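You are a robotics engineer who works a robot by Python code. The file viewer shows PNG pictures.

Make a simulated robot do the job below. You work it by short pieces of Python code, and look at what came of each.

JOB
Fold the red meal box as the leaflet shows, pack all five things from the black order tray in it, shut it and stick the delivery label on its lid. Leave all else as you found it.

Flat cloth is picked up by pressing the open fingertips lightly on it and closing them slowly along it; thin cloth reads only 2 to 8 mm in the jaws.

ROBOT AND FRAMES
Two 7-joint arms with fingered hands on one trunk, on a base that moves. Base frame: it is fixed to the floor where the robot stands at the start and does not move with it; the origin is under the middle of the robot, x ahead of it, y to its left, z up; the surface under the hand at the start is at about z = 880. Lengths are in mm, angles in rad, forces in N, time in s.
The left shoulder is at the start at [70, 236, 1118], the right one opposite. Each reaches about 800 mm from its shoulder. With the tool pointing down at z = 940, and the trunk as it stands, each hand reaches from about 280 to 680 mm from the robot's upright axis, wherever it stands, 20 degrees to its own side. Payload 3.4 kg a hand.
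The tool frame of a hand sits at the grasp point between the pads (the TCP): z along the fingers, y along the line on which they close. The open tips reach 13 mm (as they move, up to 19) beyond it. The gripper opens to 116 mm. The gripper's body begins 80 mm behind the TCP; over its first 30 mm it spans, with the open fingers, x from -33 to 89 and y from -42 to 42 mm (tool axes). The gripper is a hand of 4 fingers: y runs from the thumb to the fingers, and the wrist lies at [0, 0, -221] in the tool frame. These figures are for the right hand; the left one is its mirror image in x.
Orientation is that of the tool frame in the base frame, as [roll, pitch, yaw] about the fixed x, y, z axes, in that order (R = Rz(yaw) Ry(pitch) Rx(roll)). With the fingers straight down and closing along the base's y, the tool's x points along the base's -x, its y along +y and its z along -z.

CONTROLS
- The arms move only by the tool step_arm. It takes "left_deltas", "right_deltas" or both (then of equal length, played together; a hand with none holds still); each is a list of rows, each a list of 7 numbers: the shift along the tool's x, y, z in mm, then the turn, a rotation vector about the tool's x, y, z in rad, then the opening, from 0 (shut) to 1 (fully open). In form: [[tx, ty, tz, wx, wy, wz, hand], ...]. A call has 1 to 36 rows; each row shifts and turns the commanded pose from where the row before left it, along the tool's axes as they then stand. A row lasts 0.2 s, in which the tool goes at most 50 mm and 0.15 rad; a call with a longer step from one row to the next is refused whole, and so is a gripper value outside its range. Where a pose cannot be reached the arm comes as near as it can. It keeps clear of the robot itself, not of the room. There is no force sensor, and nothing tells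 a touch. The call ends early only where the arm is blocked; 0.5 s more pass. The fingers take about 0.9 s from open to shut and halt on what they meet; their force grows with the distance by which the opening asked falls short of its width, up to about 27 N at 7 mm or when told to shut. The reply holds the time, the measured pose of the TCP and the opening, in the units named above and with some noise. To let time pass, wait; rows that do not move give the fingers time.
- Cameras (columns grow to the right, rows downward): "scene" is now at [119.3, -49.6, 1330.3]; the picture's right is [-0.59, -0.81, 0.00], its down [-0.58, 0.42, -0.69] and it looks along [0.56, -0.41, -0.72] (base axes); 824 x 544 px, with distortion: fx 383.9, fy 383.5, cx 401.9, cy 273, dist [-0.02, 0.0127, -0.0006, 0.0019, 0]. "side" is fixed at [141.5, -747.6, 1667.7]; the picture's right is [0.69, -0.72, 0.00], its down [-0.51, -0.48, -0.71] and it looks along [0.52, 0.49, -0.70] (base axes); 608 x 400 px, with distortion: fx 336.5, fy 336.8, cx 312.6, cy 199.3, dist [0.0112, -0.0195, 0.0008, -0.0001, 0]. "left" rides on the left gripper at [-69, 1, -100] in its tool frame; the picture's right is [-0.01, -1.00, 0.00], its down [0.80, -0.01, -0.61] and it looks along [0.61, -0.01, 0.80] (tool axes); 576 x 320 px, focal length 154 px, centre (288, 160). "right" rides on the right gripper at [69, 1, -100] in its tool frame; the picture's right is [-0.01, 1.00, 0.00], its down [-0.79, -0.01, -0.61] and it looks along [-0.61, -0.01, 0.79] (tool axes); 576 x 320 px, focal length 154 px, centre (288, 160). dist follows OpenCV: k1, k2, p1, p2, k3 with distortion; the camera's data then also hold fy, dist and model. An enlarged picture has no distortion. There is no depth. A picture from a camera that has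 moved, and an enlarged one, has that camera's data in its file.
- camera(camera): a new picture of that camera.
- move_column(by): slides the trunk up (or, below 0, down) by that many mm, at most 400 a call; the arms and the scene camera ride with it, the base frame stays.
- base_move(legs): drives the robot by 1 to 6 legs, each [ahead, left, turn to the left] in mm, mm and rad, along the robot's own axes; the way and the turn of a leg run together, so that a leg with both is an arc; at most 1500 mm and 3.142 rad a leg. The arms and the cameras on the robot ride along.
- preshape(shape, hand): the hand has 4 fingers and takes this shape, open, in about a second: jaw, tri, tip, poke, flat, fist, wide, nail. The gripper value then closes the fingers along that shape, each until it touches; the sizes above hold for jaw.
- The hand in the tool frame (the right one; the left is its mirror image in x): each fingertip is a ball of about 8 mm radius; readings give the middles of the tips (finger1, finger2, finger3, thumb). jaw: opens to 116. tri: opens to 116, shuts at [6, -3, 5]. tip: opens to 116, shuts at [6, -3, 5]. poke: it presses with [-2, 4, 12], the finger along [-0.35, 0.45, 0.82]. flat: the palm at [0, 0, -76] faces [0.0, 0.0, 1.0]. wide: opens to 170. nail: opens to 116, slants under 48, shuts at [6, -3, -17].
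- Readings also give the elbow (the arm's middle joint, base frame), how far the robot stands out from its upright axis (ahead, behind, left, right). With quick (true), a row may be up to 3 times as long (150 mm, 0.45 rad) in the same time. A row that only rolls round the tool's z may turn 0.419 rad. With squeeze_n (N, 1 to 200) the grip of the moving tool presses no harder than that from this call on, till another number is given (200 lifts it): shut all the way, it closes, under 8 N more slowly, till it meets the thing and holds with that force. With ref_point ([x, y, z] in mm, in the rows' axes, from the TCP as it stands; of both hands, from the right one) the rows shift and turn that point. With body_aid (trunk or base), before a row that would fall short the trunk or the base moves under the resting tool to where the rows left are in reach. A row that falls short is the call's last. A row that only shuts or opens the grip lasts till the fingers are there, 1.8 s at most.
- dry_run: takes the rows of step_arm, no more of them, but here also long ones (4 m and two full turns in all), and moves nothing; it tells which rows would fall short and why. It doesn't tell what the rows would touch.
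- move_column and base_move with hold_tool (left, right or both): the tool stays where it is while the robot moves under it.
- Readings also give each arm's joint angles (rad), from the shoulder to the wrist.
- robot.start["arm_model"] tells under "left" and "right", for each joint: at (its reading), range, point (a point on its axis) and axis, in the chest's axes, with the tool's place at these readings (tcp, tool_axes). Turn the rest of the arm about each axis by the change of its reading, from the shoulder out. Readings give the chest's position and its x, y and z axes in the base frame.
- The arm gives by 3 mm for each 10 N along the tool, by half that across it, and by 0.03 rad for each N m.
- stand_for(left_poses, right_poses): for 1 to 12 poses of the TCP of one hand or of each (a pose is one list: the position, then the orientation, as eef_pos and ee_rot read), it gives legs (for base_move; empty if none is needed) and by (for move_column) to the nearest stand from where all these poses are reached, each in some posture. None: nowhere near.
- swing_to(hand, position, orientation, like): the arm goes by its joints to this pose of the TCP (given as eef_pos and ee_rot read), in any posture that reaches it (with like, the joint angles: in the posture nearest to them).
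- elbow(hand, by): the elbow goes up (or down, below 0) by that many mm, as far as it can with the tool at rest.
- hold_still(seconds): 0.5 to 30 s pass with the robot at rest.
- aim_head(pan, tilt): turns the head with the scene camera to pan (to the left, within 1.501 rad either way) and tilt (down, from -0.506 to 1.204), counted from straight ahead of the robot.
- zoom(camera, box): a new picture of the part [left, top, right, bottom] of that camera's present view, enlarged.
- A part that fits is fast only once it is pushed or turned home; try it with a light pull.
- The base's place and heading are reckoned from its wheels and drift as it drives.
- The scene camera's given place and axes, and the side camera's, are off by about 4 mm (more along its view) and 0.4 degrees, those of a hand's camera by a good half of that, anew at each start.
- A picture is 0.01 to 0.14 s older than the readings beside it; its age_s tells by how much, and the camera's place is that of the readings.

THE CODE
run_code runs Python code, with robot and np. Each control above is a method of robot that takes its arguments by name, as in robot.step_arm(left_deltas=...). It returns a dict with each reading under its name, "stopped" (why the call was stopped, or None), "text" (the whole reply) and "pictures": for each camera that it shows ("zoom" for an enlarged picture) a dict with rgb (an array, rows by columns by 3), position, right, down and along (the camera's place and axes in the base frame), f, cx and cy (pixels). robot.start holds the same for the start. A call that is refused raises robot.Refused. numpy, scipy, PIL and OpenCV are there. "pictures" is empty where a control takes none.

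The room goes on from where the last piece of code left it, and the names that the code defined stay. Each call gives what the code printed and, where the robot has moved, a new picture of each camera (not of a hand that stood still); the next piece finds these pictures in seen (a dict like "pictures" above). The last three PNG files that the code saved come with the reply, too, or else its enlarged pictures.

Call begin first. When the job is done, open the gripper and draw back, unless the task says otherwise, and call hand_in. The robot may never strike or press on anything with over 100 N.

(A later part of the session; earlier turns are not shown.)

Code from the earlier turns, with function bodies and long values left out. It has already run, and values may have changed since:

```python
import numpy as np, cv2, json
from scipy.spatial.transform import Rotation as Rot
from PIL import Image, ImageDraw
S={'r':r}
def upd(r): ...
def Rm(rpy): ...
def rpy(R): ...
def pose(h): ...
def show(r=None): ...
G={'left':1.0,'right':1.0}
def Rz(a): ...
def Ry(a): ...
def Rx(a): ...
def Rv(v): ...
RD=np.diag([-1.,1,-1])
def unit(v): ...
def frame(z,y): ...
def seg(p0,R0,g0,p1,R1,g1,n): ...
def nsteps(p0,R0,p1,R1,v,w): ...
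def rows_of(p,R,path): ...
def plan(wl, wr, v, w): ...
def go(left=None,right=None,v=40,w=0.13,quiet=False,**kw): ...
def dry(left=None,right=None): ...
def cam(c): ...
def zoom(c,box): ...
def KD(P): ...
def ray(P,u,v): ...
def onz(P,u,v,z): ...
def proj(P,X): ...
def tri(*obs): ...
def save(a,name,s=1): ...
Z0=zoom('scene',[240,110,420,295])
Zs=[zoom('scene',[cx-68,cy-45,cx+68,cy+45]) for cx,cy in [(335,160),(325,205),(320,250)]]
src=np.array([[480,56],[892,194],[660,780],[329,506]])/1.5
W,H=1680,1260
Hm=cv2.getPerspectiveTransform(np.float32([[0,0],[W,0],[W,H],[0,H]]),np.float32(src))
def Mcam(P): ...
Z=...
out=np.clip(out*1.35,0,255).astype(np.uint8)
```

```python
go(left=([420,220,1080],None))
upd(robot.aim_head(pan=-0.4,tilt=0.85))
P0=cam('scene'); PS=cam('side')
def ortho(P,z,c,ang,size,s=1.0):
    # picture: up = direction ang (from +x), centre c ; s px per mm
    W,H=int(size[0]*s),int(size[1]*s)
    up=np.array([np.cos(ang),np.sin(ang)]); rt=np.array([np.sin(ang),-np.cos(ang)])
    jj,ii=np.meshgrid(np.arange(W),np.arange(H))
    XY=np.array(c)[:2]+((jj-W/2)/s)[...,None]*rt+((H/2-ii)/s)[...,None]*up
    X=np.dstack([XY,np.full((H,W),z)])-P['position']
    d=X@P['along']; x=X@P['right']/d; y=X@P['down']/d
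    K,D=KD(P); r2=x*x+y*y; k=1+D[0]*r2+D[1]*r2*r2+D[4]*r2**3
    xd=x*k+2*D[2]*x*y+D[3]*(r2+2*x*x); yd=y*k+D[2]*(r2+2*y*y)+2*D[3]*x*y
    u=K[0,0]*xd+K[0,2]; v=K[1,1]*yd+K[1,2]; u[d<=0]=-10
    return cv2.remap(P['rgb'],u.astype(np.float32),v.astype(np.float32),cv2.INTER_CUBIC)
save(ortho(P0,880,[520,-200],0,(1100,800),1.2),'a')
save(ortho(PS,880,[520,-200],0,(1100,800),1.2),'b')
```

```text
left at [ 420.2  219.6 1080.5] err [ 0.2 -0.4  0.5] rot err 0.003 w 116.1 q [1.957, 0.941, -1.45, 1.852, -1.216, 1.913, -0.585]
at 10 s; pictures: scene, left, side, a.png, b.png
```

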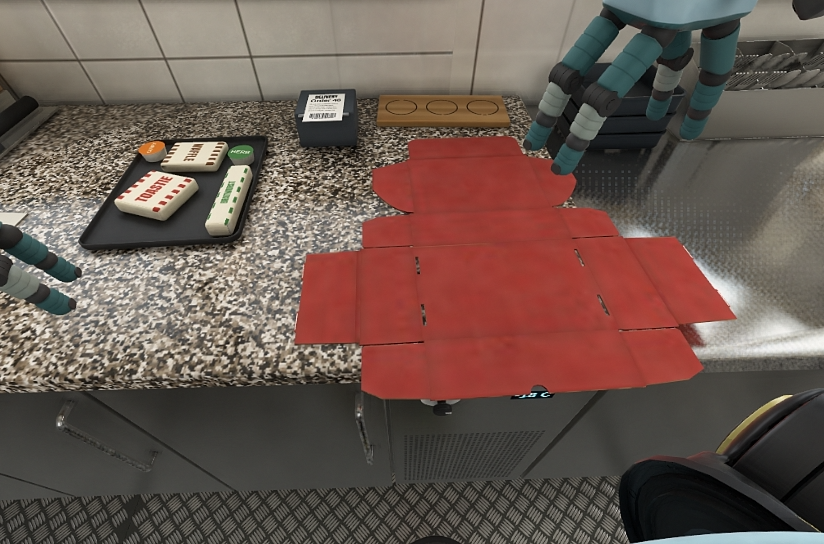

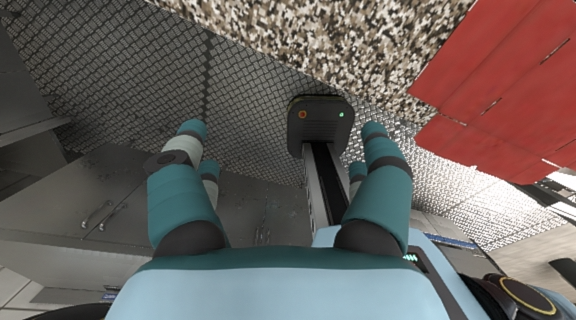

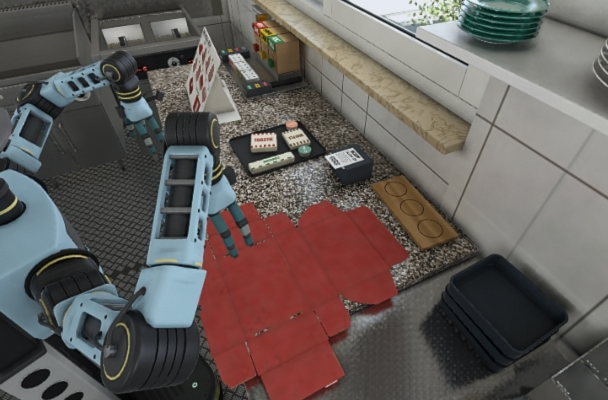

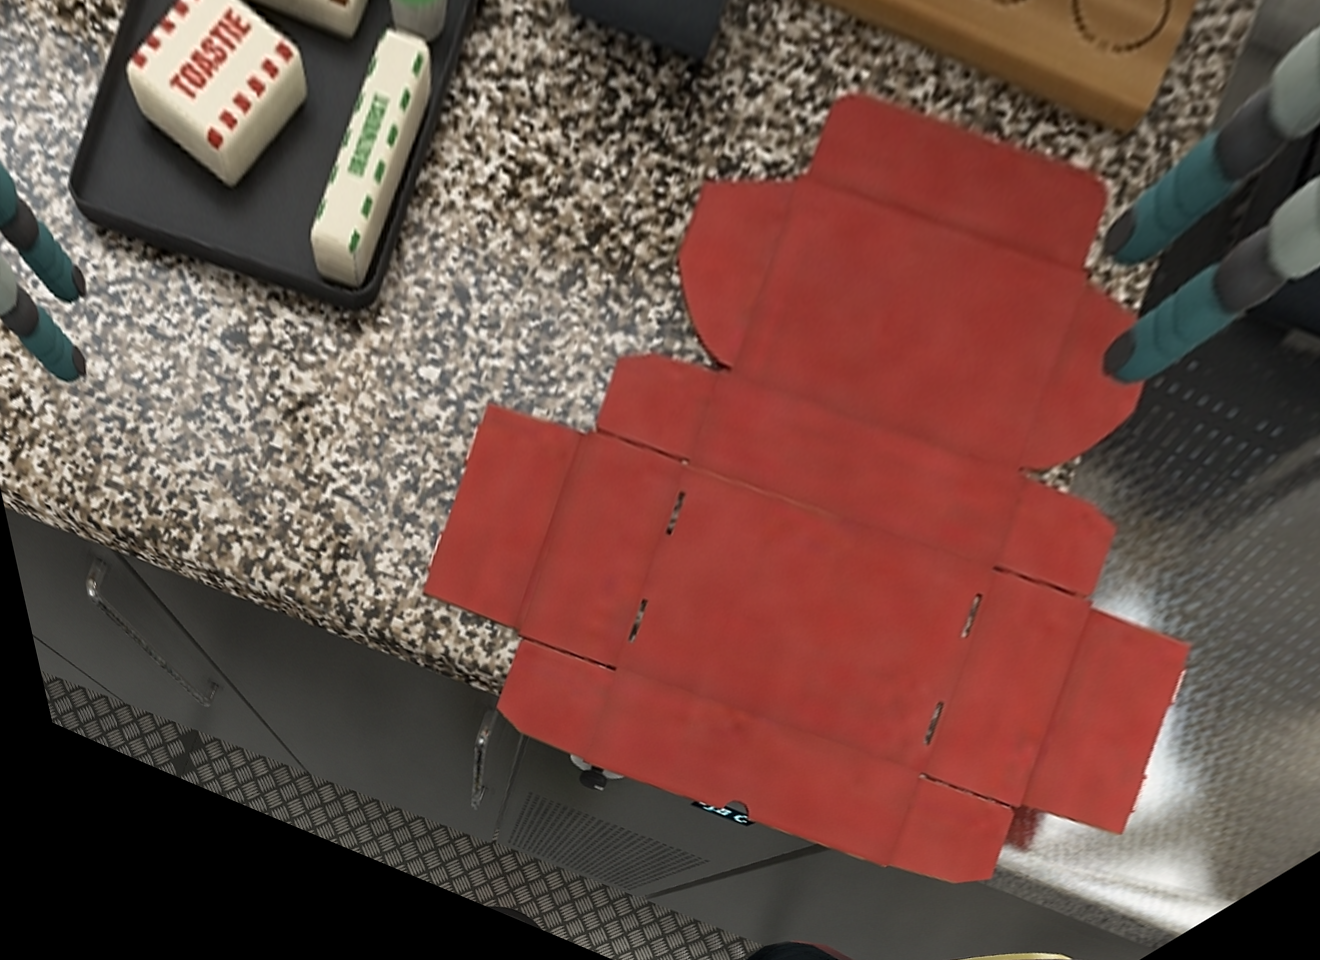

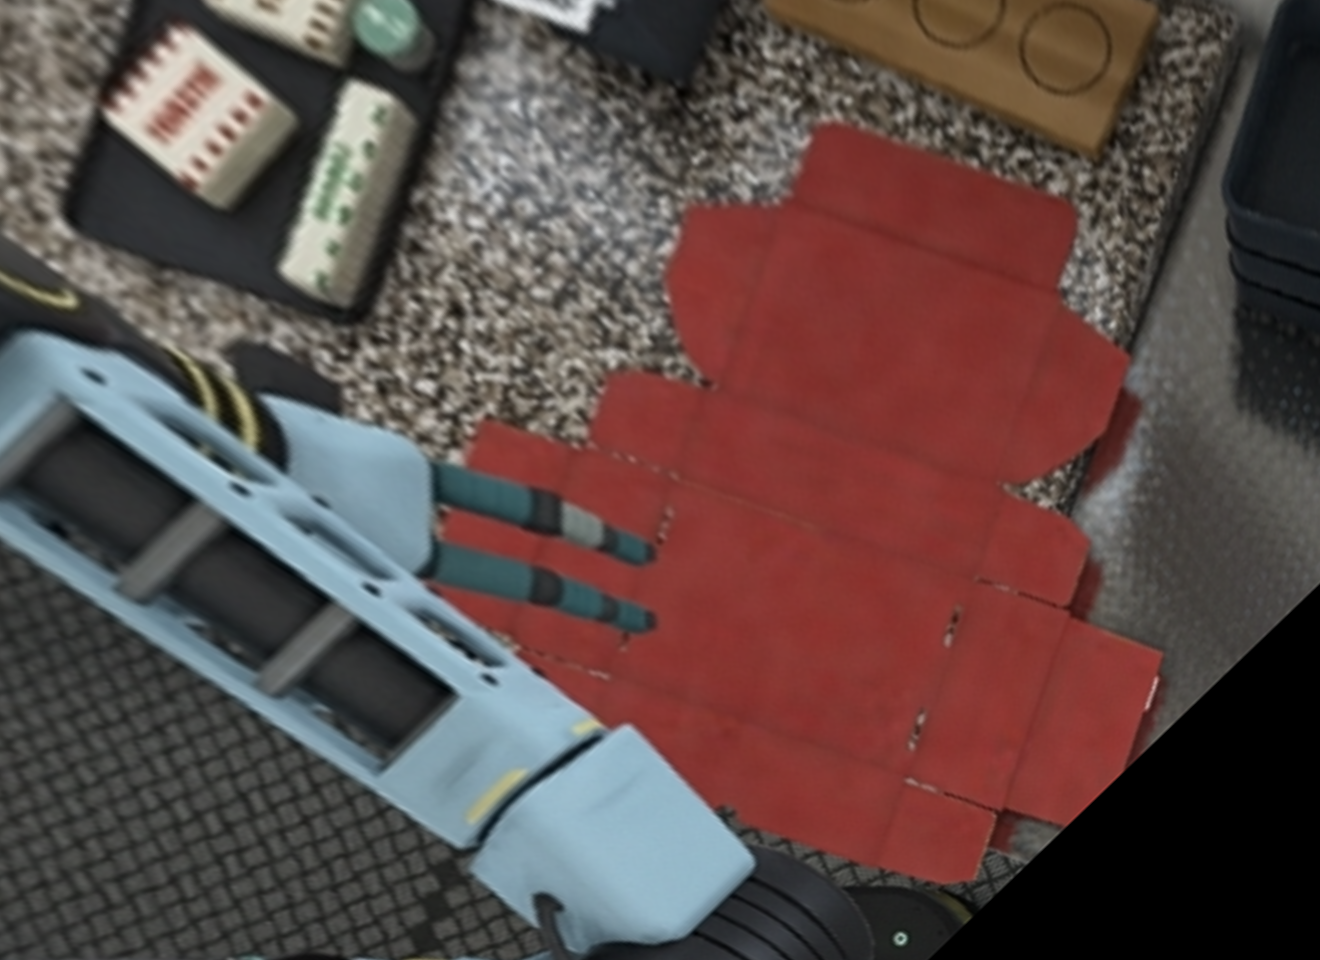

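```python
ZA=zoom('scene',[285,120,745,420]); save(ZA,'a',1.6)
ZB=zoom('side',[180,180,440,400]); save(ZB,'b',2)
ZC=zoom('scene',[70,70,380,260]); save(ZC,'c',1.6)
print(ZB['rgb'].shape)
```

```text
(397, 608, 3)
at 10 s; pictures: a.png, b.png, c.png
```

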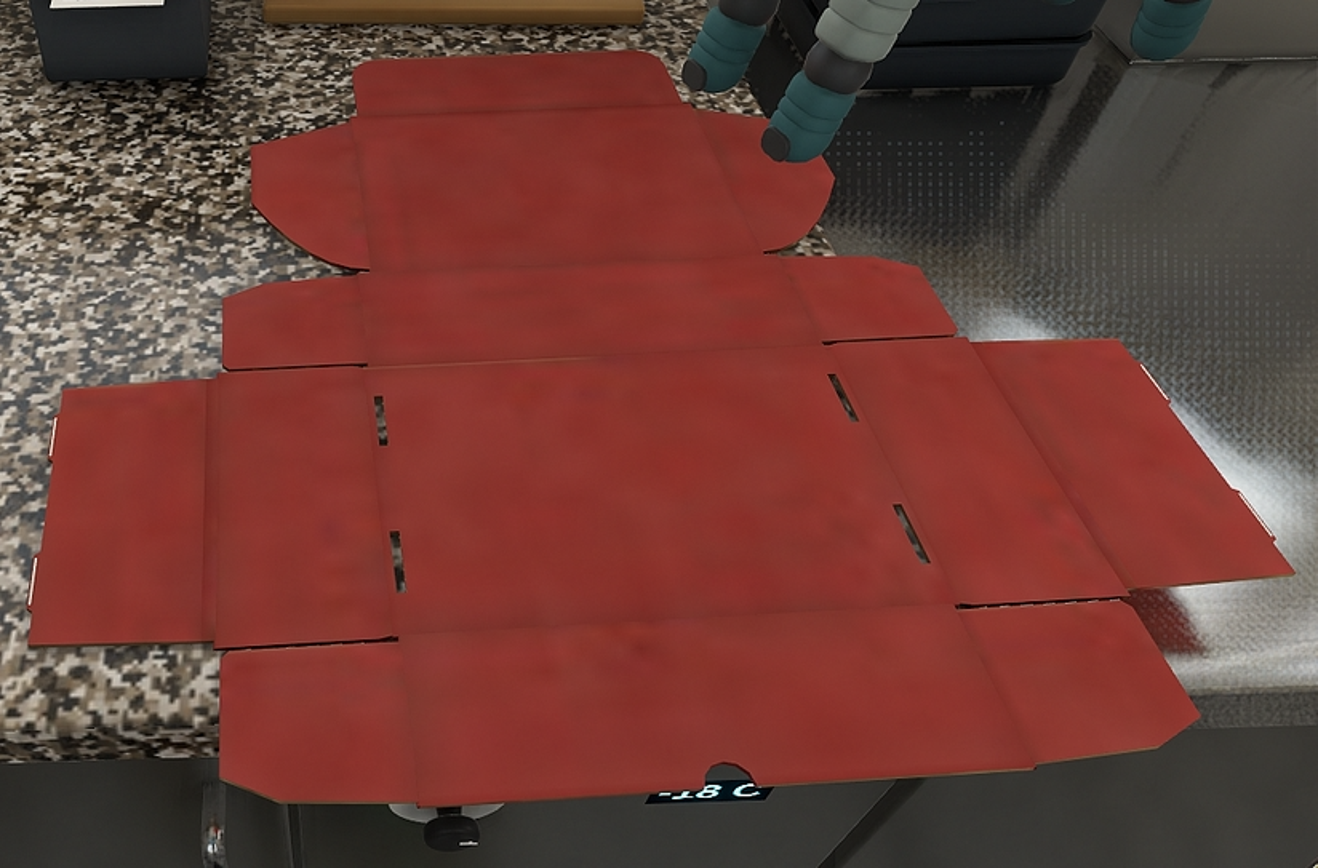

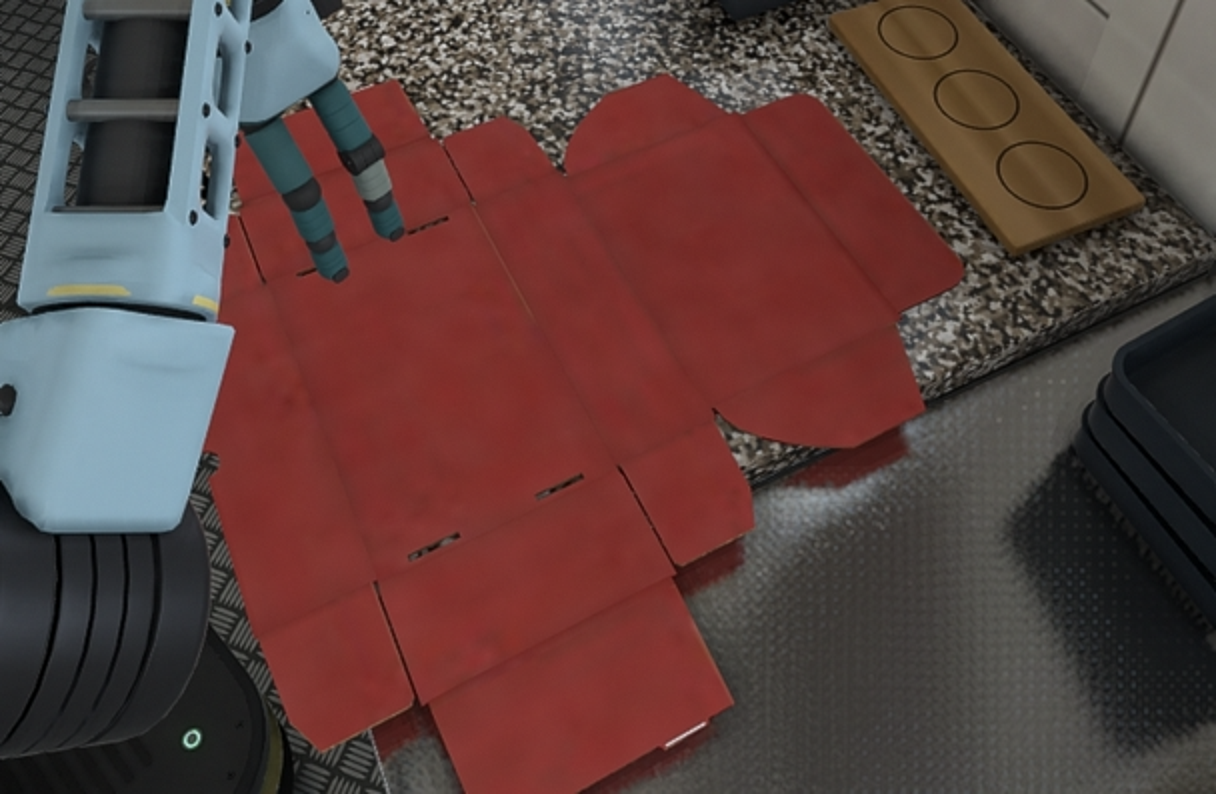

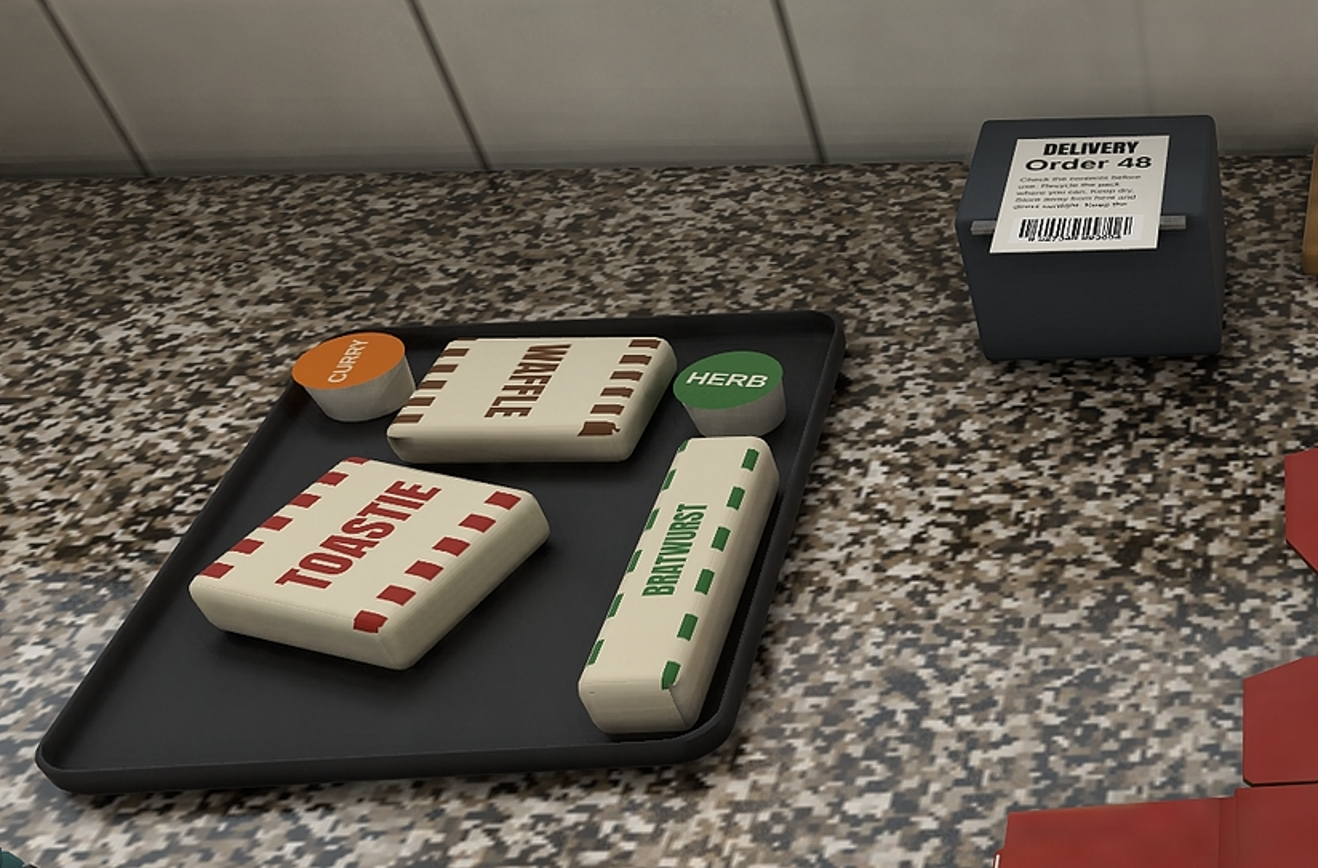

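```python
pairs={'baseBR':((823,344),(618,465)),'baseFR':((957,607),(375,581)),'baseBL':((365,366),(474,202)),'baseFL':((398,638),(266,284)),
'lidhingeR':((765,253),(714,409)),'lidhingeL':((369,270),(566,175)),'innerR_B':((1119,340),(733,705)),'innerL_B':((63,390),(395,81)),'earFR':((1199,714),(322,749)),'wingL':((251,146),(668,74)),'tuckR':((683,103),(900,314))}
PT={}
for k,(a,b) in pairs.items():
    X,e=tri((ZA,a[0]/1.6,a[1]/1.6),(ZB,b[0]/2,b[1]/2)); PT[k]=X; print(k,X.round(1),e)
d=PT['baseBL']-PT['baseBR']; print(np.arctan2(d[1],d[0])-np.pi/2,np.linalg.norm(d))
```

```text
baseBR [ 436.1 -466.5  891. ] [1.6, 1.6]
baseFR [ 270.5 -409.2  889.1] [0.5, 0.5]
baseBL [ 523.1 -218.5  888.6] [2.2, 2.2]
baseFL [ 357.8 -161.8  885.3] [1.9, 1.9]
lidhingeR [ 514.4 -486.   891.8] [2.4, 2.4]
lidhingeL [ 595.2 -253.3  891.1] [2.8, 2.8]
innerR_B [ 371.7 -622.5  893.4] [1.2, 1.2]
innerL_B [569.3 -57.7 887.6] [4.1, 4.1]
earFR [ 187.5 -465.3  890.2] [0.2, 0.2]
wingL [ 745.8 -232.4  890.6] [4.2, 4.2]
tuckR [ 672.8 -535.1  893.6] [3.5, 3.5]
-0.3374328565967064 262.8311864543188
at 10 s; pictures: none, as the robot has not moved
```

```python
TH=-0.337; RW=Rz(TH)   # work frame -> base frame
def pose(h):
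    r=S['r']; return RW.T@np.array(r[h+'_eef_pos'],float), RW.T@Rm(r[h+'_ee_rot'])
def wp(P):
    P=dict(P)
    for k in ('position','right','down','along'): P[k]=RW.T@np.array(P[k],float)
    return P
def cam(c): return wp(upd(robot.camera(camera=c))['pictures'][c])
def zoom(c,box): return wp(upd(robot.zoom(camera=c,box=[int(b) for b in box]))['pictures']['zoom'])
def show(r=None):
    r=r or S['r']
    for h in ('left','right'):
        p,R=pose(h)
        print(h,p.round(1),'z',R[:,2].round(2),'y',R[:,1].round(2),'w',r[h+'_width'],r[h+'_shape'],'q',r[h+'_joint angles'],'el',(RW.T@r[h+'_elbow']).round())
    b=r['robot x, y, heading']
    print('t',r['time_s'],'base',(RW.T@[b[0],b[1],0])[:2].round(1),round(b[2]-TH,3),'chest',(RW.T@r['chest position']).round(1),'stopped',r['stopped'])
r=upd(robot.base_move(legs=[[0,0,TH+0.002],[0,-165,0]])); show()
upd(robot.aim_head(pan=0,tilt=0.85))
go(right=([400,-520,1100],RD),left=([400,180,1100],RD))
show()
```

```text
left [ 418.9   52.  1080.1] z [-0.  0. -1.] y [-0.  1.  0.] w 116.1 jaw q [1.957, 0.941, -1.45, 1.852, -1.216, 1.913, -0.585] el [ 240.  270. 1189.]
right [ 334.5 -475.4 1158.7] z [-0. -0. -1.] y [ 0.  1. -0.] w 115.9 jaw q [2.824, 1.175, -2.114, 1.923, -0.92, 2.011, 2.339] el [ 126. -644. 1233.]
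t 12.8 base [  -3.7 -166.7] 0.001 chest [   2.9 -168.  1118.8] stopped None
left at [ 400.179  181.851 1099.5  ] err [ 0.179  1.851 -0.5  ] rot err 0.005 w 116.1 q [2.155, 1.253, -1.613, 1.813, -1.244, 2.014, -0.939]
right at [ 397.69  -521.749 1101.1  ] err [-2.31  -1.749  1.1  ] rot err 0.002 w 115.9 q [2.601, 1.218, -2.128, 1.813, -1.148, 1.904, 2.142]
left [ 400.2  181.9 1099.5] z [-0. -0. -1.] y [ 0.  1. -0.] w 116.1 jaw q [2.155, 1.253, -1.613, 1.813, -1.244, 2.014, -0.939] el [ 165.  319. 1181.]
right [ 397.7 -521.7 1101.1] z [-0.  0. -1.] y [0. 1. 0.] w 115.9 jaw q [2.601, 1.218, -2.128, 1.813, -1.148, 1.904, 2.142] el [ 145. -650. 1212.]
t 16.1 base [  -3.7 -166.7] 0.001 chest [   2.  -167.5 1119.3] stopped None
at 16 s; pictures: scene, right, left, side
```

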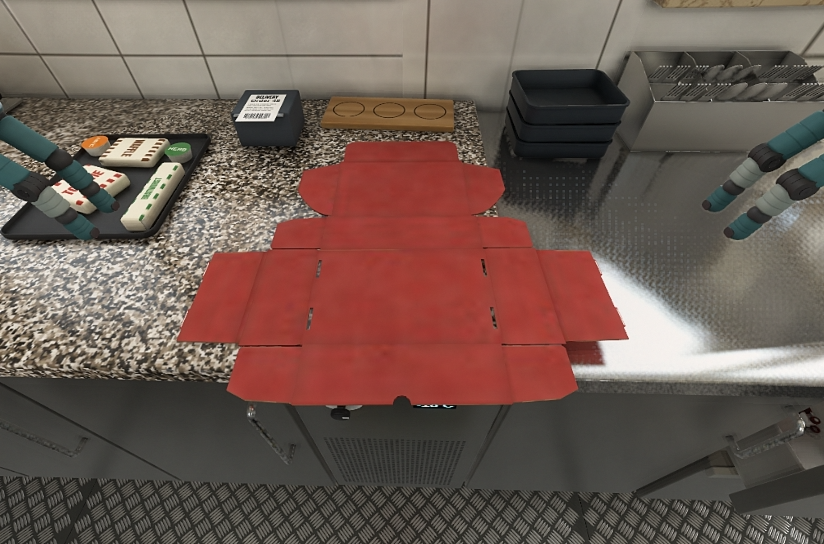

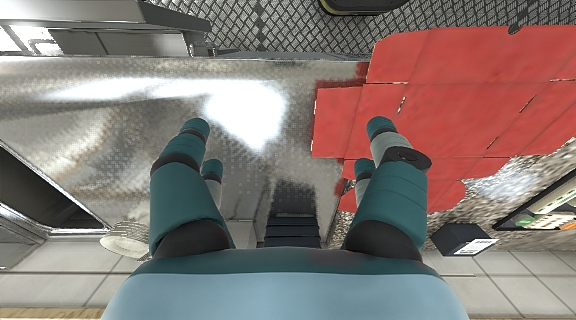

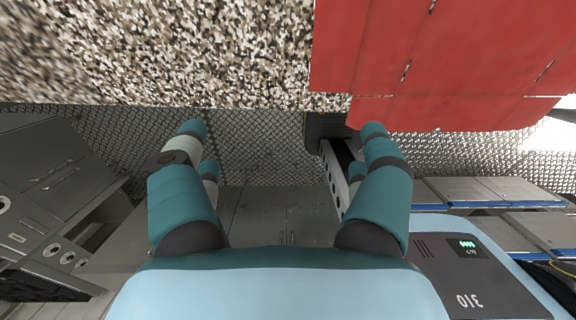

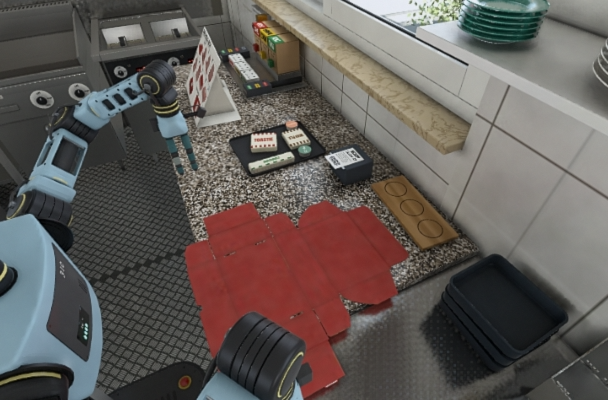

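```python
def gridded(P,z,c,size,s=1.5,step=50):
    im=Image.fromarray(ortho(P,z,c,0,size,s)); d=ImageDraw.Draw(im,'RGBA'); W,H=im.size
    for x in range(int((c[0]-size[1]/2)//step+1)*step,int(c[0]+size[1]/2),step):
        i=H/2-(x-c[0])*s; d.line([(0,i),(W,i)],fill=(0,255,255,70)); d.text((2,i),str(x),fill=(255,255,0,255),font_size=15)
    for y in range(int((c[1]-size[0]/2)//step+1)*step,int(c[1]+size[0]/2),step):
        j=W/2-(y-c[1])*s; d.line([(j,0),(j,H)],fill=(0,255,255,70)); d.text((j+2,2),str(y),fill=(255,255,0,255),font_size=15)
    return np.array(im)
ZA=zoom('scene',[165,120,640,430]); save(ZA,'a',1.6)
ZR=zoom('right',[300,10,576,230]); save(ZR,'b',2)
ZL=zoom('left',[290,0,576,160]); save(ZL,'c',2)
```

```text
at 16 s; pictures: a.png, b.png, c.png
```

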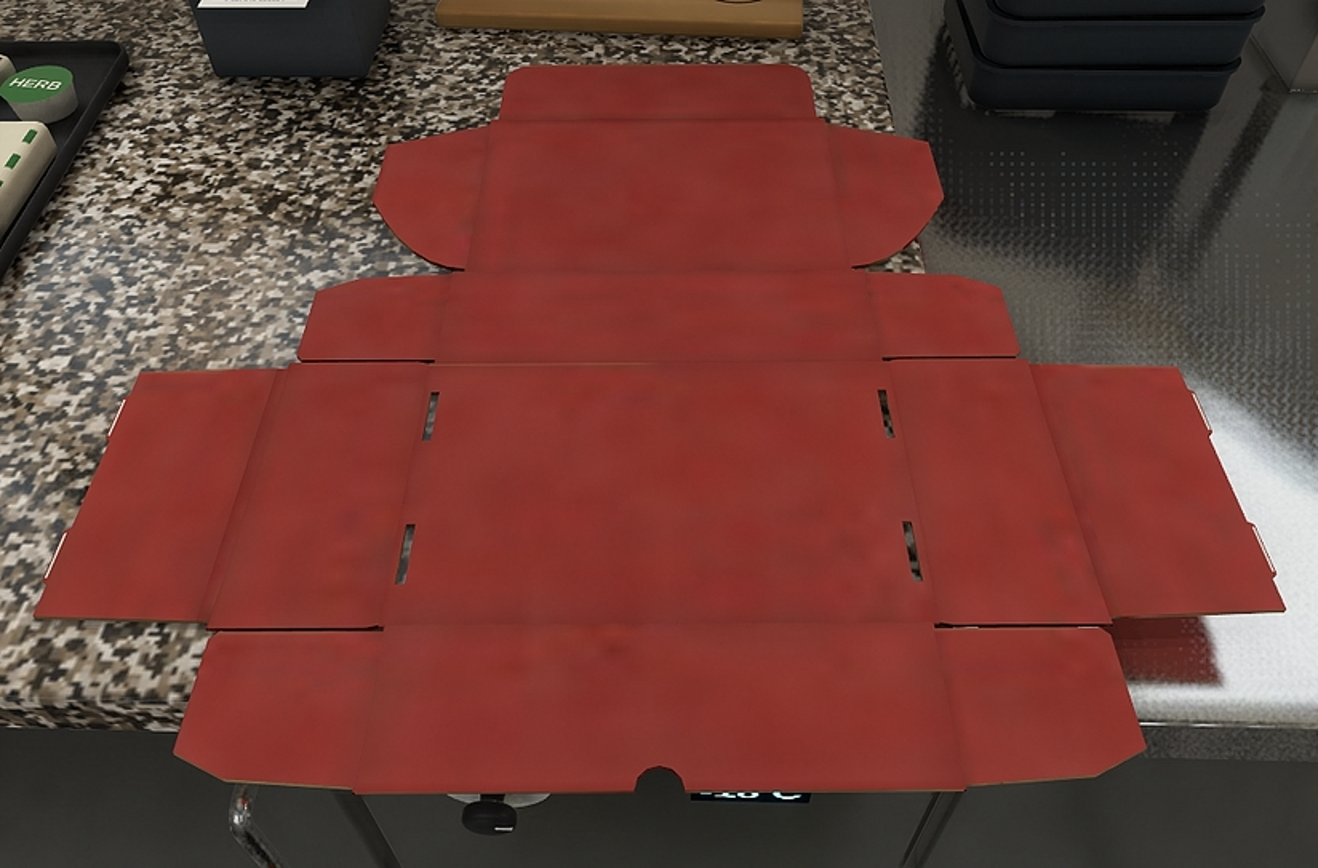

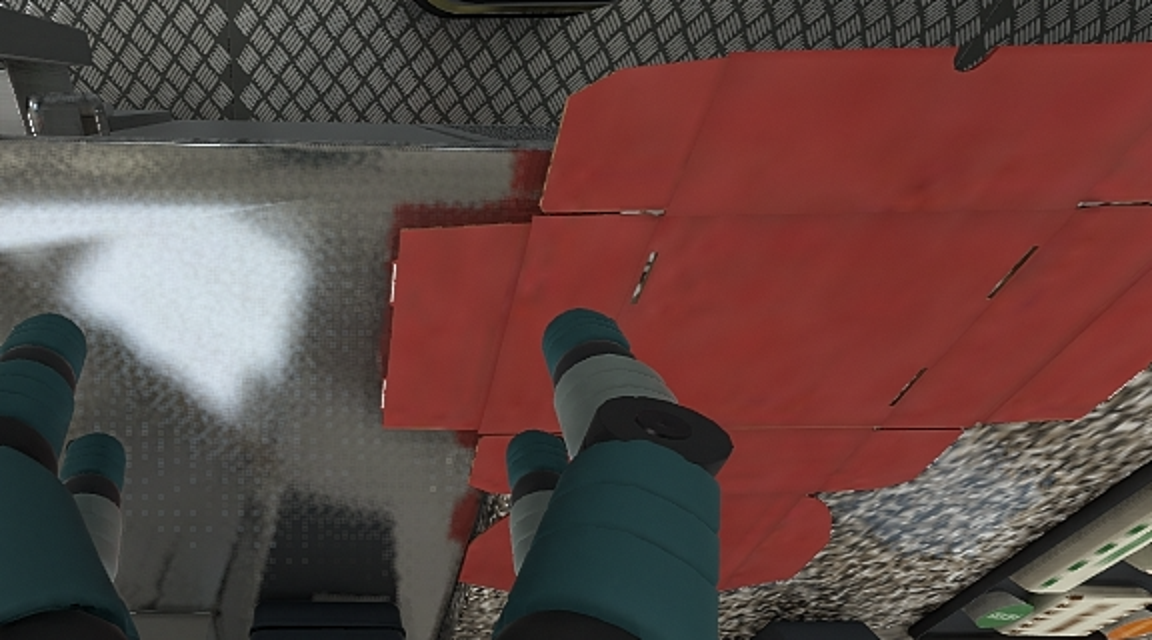

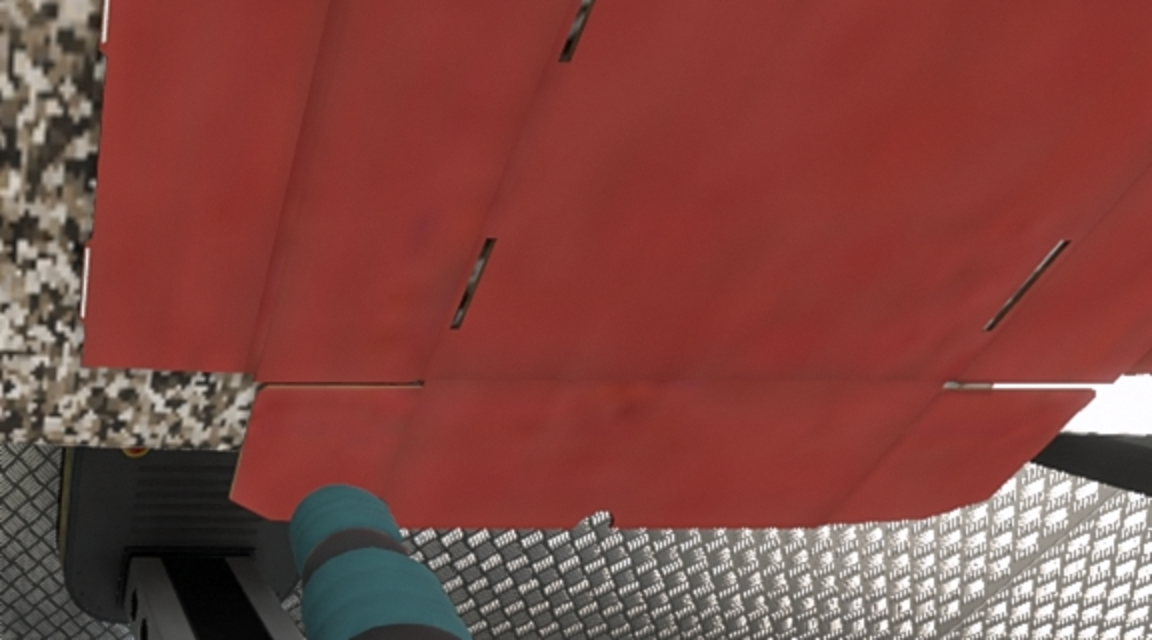

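```python
o={'FR':[(ZA,935/1.6,626/1.6),(ZR,664/2,213/2),(ZL,944/2,385/2)],'FL':[(ZA,383/1.6,628/1.6),(ZR,1078/2,205/2),(ZL,424/2,383/2)],
'BL':[(ZA,434/1.6,361/1.6),(ZR,874/2,428/2)],'earFLtip':[(ZA,173/1.6,753/1.6),(ZL,230/2,497/2)],'earFRtip':[(ZA,1145/1.6,748/1.6),(ZR,569/2,96/2)],
'innerRF':[(ZA,1285/1.6,610/1.6),(ZR,401/2,229/2)],'innerLF':[(ZA,35/1.6,616/1.6),(ZL,83/2,367/2)]}
for k,v in o.items():
    X,e=tri(*v); print(k,X.round(1),e, 'pair hands',tri(*v[1:])[0].round(1) if len(v)==3 else '')
save(gridded(ZA,884,[600,-165],(700,660),2),'a')
```

```text
FR [ 392.2 -294.4  882.2] [5.9, 2.1, 6.3] pair hands [ 391.5 -289.9  879.5]
FL [391.4 -30.4 883.2] [4.9, 1.2, 4.3] pair hands [390.2 -26.9 882.4]
BL [565.6 -36.  890.5] [1.7, 1.7] pair hands 
earFLtip [330.5  51.5 880.6] [3.5, 3.5] pair hands 
earFRtip [ 331.5 -378.4  890. ] [0.6, 0.6] pair hands 
innerRF [ 398.9 -464.7  892.9] [0.3, 0.3] pair hands 
innerLF [398.5 138.8 883.4] [4.1, 4.1] pair hands
at 16 s; pictures: a.png
```

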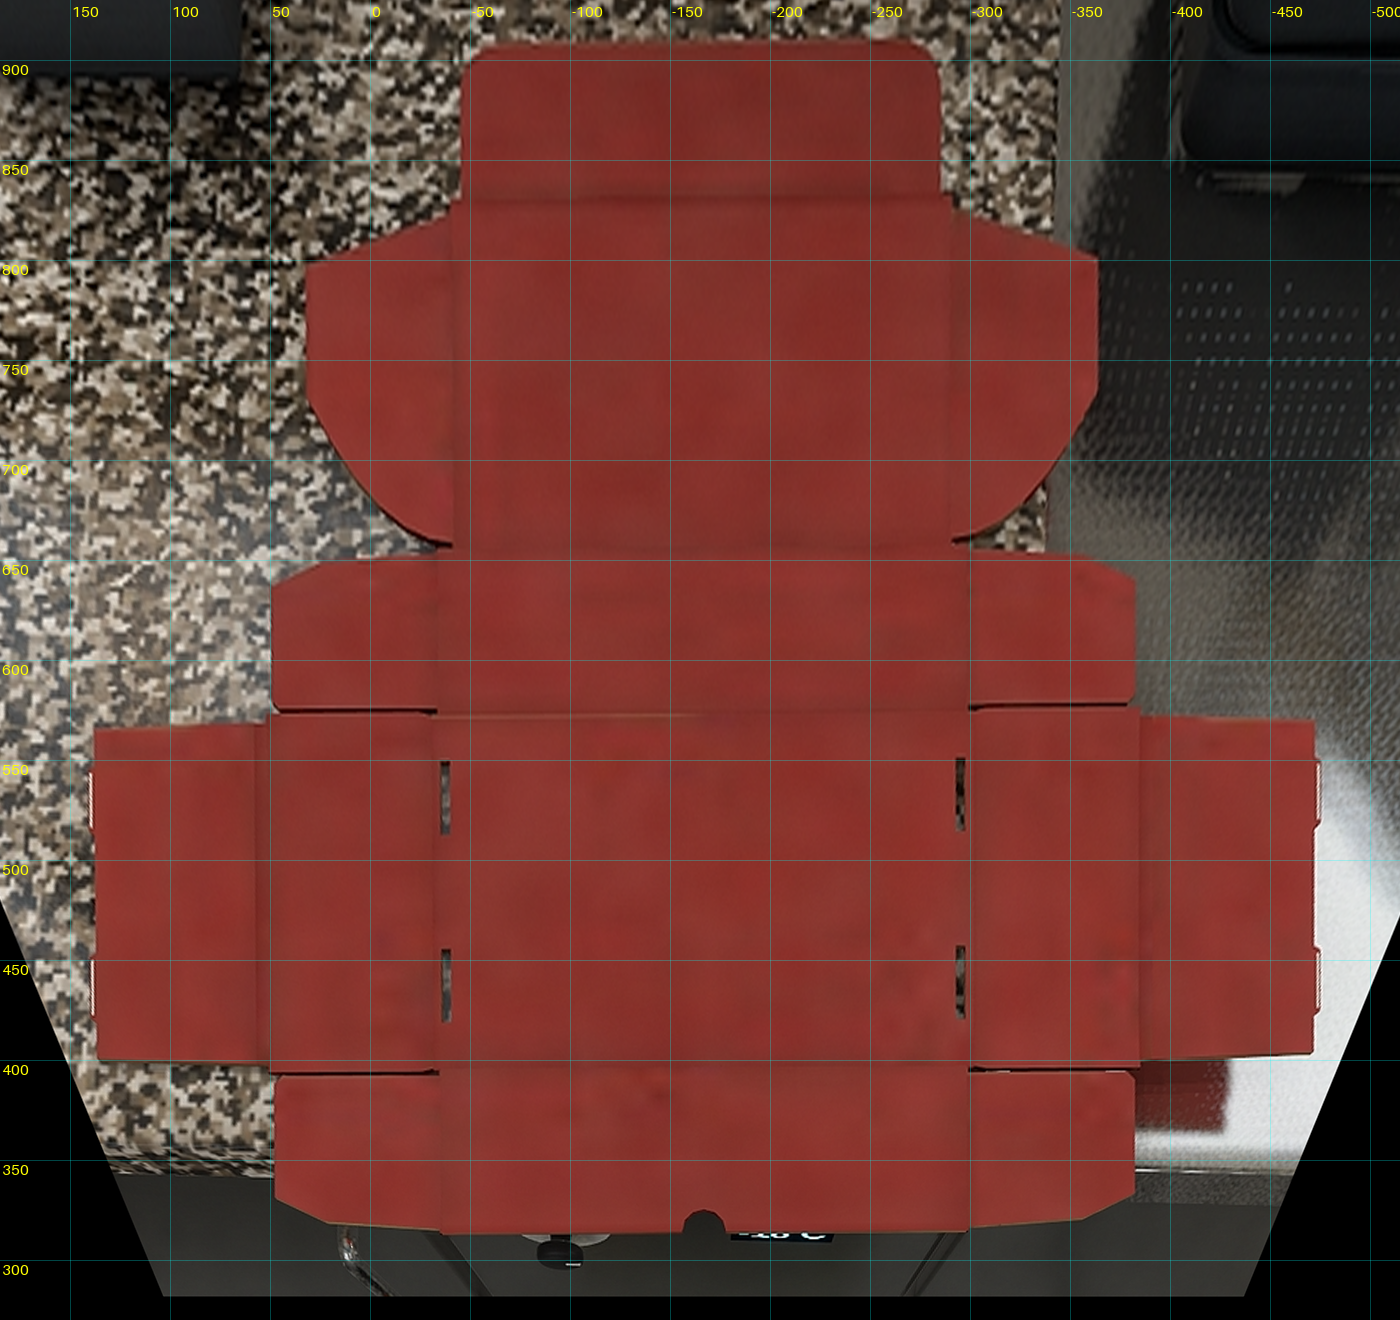

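```python
from scipy.optimize import least_squares
AM=robot.start['arm_model']
def chest():
    r=S['r']; return RW.T@np.array(r['chest position'],float), RW.T@np.array(r['chest axes'],float).T
def fk(h,q,ch=None):
    m=AM[h]; R=np.eye(3); t=np.zeros(3); pts=[]
    for i in range(7):
        a=unit(m['axis'][i]); p=np.array(m['point'][i]); pts.append(R@p+t)
        Ri=Rv(a*(q[i]-m['at'][i])); t=R@(p-Ri@p)+t; R=R@Ri
    c,C=ch or chest()
    return C@(R@np.array(m['tcp'])+t)+c, C@R@np.array(m['tool_axes']).T, np.array([C@p+c for p in pts])
def ik(h,p,R,q0=None,ch=None,wq=3.):
    q0=np.array(S['r'][h+'_joint angles'] if q0 is None else q0,float); rg=np.array(AM[h]['range']); ch=ch or chest()
    def f(q):
        a,B,_=fk(h,q,ch); return np.r_[a-p,300*Rot.from_matrix(B.T@R).as_rotvec(),wq*(q-q0)]
    s=least_squares(f,np.clip(q0,rg[:,0]+.03,rg[:,1]-.03),bounds=(rg[:,0]+.02,rg[:,1]-.02))
    return s.x,np.linalg.norm(s.fun[:6])
for h in ('left','right'):
    a,B,pts=fk(h,S['r'][h+'_joint angles']); print(a-pose(h)[0],pts.round())
r=upd(robot.move_column(by=60))
go(left=([450,-20,1010],frame([0,-0.6,-0.8],[0,0.8,-0.6]),0.0),right=([450,-310,1010],frame([0,0.6,-0.8],[0,0.8,0.6]),0.0))
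show(); print(S['r']['left_fingertips'],S['r']['right_fingertips'])
Z=zoom('scene',[100,100,724,400]); save(Z,'a',1.6)
```

```text
[-2.517  1.063 -1.239] [[  69.    3. 1119.]
 [  69.   70. 1119.]
 [  90.  148. 1133.]
 [ 163.  321. 1180.]
 [ 247.  294. 1230.]
 [ 398.  185. 1320.]
 [ 398.  184. 1265.]]
[-2.646  2.845  0.815] [[  69. -335. 1120.]
 [  69. -402. 1120.]
 [  84. -479. 1144.]
 [ 143. -650. 1213.]
 [ 231. -624. 1256.]
 [ 395. -519. 1323.]
 [ 395. -519. 1268.]]
left at [ 452.119  -19.924 1009.1  ] err [ 2.119  0.076 -0.9  ] rot err 0.004 w 0.1 q [1.726, 1.131, -1.719, 1.911, -1.016, 1.108, -0.923]
right at [ 450.01  -310.888 1010.7  ] err [ 0.01  -0.888  0.7  ] rot err 0.003 w 0.0 q [2.068, 1.07, -2.124, 1.918, -0.845, 0.983, 2.126]
left [ 452.1  -19.9 1009.1] z [ 0.  -0.6 -0.8] y [ 0.   0.8 -0.6] w 0.1 jaw q [1.726, 1.131, -1.719, 1.911, -1.016, 1.108, -0.923] el [ 214.  304. 1192.]
right [ 450.  -310.9 1010.7] z [ 0.   0.6 -0.8] y [-0.   0.8  0.6] w 0.0 jaw q [2.068, 1.07, -2.124, 1.918, -0.845, 0.983, 2.126] el [ 214. -630. 1238.]
t 20.1 base [  -3.7 -166.7] 0.001 chest [   3.8 -167.6 1177.5] stopped None
[[-19.3, 8.0, 4.8], [18.9, 6.4, 3.6], [19.0, -5.4, 3.7], [-19.3, -5.0, 5.3]] [[18.6, 8.6, 5.1], [-18.6, 9.2, 4.5], [-18.8, -8.8, 4.8], [18.3, -5.2, 5.3]]
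at 20 s; pictures: scene, right, left, side, a.png
```

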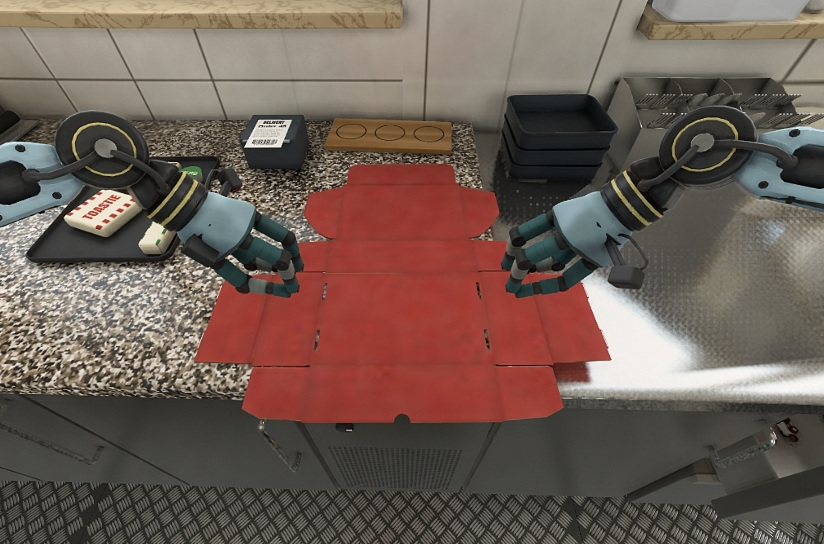

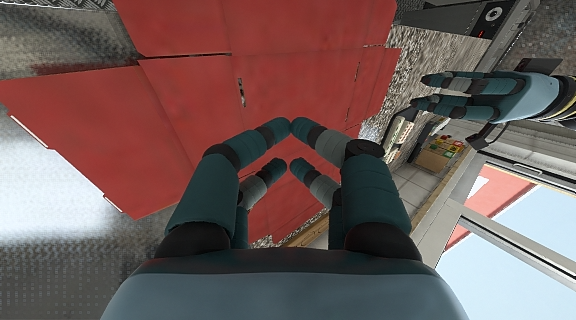

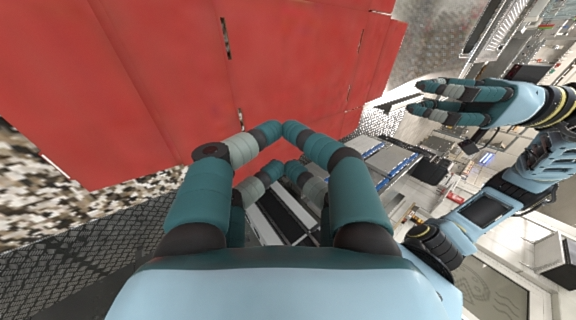

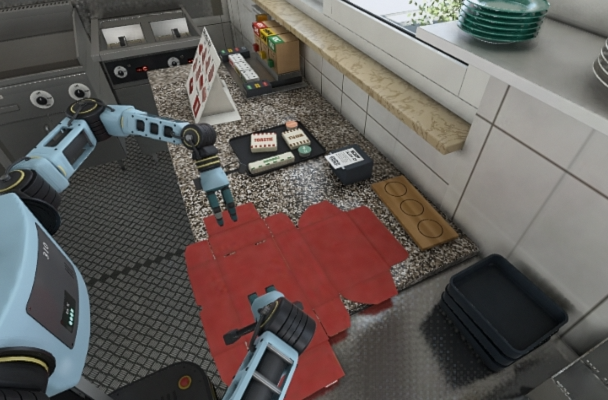

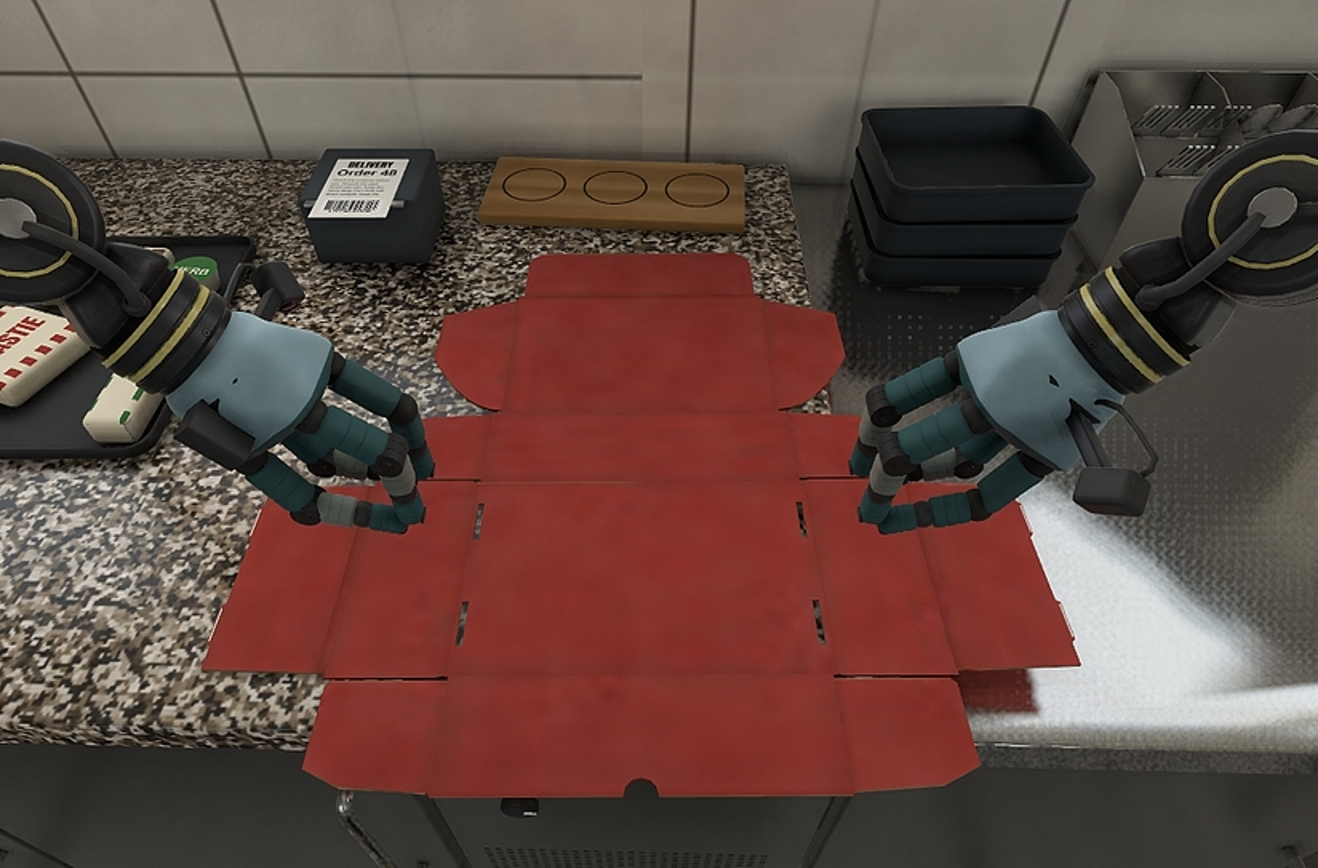

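```python
def shape(h,s):
    r=upd(robot.preshape(shape=s,hand=h)); G[h]=1.0; return r
def grip(h,g,n=2,**kw):
    r=upd(robot.step_arm(**{h+'_deltas':[[0,0,0,0,0,0,g]]*n},**kw)); G[h]=g; return r
def tips(h):
    p,R=pose(h); return np.array(S['r'][h+'_fingertips'])@R.T+p
def sect(P,c,ex,ey,size,s=3,step=20):
    # picture of P mapped on the plane through c with axes ex (right), ey (up)
    W,H=int(size[0]*s),int(size[1]*s); jj,ii=np.meshgrid(np.arange(W),np.arange(H))
    X=np.array(c)+((jj-W/2)/s)[...,None]*np.array(ex)+((H/2-ii)/s)[...,None]*np.array(ey)
    uv=proj(P,X.reshape(-1,3)).reshape(H,W,2).astype(np.float32)
    im=Image.fromarray(np.clip(cv2.remap(P['rgb'],uv[...,0],uv[...,1],cv2.INTER_CUBIC)*1.4,0,255).astype(np.uint8)); d=ImageDraw.Draw(im,'RGBA')
    for k in range(-20,21):
        col=(255,255,0,160) if k==0 else (0,255,255,70)
        d.line([(0,H/2+k*step*s),(W,H/2+k*step*s)],fill=col); d.line([(W/2+k*step*s,0),(W/2+k*step*s,H)],fill=col)
    return np.array(im)
def zat(c,X,half):
    P=cam(c); uv=proj(P,X)[0]; d=np.linalg.norm(np.array(X)-P['position']); hw=half/d*P['f']; H,W=P['rgb'].shape[:2]
    b=[max(0,uv[0]-hw*1.5),max(0,uv[1]-hw),min(W,uv[0]+hw*1.5),min(H,uv[1]+hw)]
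    return zoom(c,b)
def handpic(h):
    p,R=pose(h); c=p+R@[19,0,-40]; Z=zat('scene',c,110); return sect(Z,c,R[:,1],-R[:,2],(180,160),2.4)
ims=[handpic('right')]
for s,g in [('jaw',0.5),('poke',1),('poke',0),('flat',1),('nail',0.3)]:
    shape('right',s)
    if g!=1: grip('right',g)
    print(s,g,S['r']['right_width'],S['r']['right_fingertips']); ims.append(handpic('right'))
save(np.vstack([np.hstack(ims[:3]),np.hstack(ims[3:])]),'a')
```

```text
jaw 0.5 57.3 [[19.1, 35.1, 4.6], [-18.5, 37.3, 5.3], [-19.1, -35.9, 4.4], [19.2, -37.2, 5.8]]
poke 1 0.2 [[18.4, 11.2, -18.8], [-18.8, 11.1, -19.3], [-18.7, -12.0, -16.2], [2.8, 2.2, 7.0]]
poke 0 0.2 [[18.6, 12.8, -21.1], [-19.3, 13.5, -20.1], [-19.1, -12.9, -21.1], [2.6, -0.1, 6.4]]
flat 1 0.2 [[19.0, 15.7, 14.0], [-18.7, 11.0, 13.2], [-19.2, -11.4, 12.7], [9.3, 16.7, 3.4]]
nail 0.3 33.7 [[19.0, 23.9, -16.9], [-19.0, 24.8, -17.3], [-18.8, -24.2, -16.6], [19.3, -25.4, -16.6]]
at 30 s; pictures: scene, right, side, a.png
```

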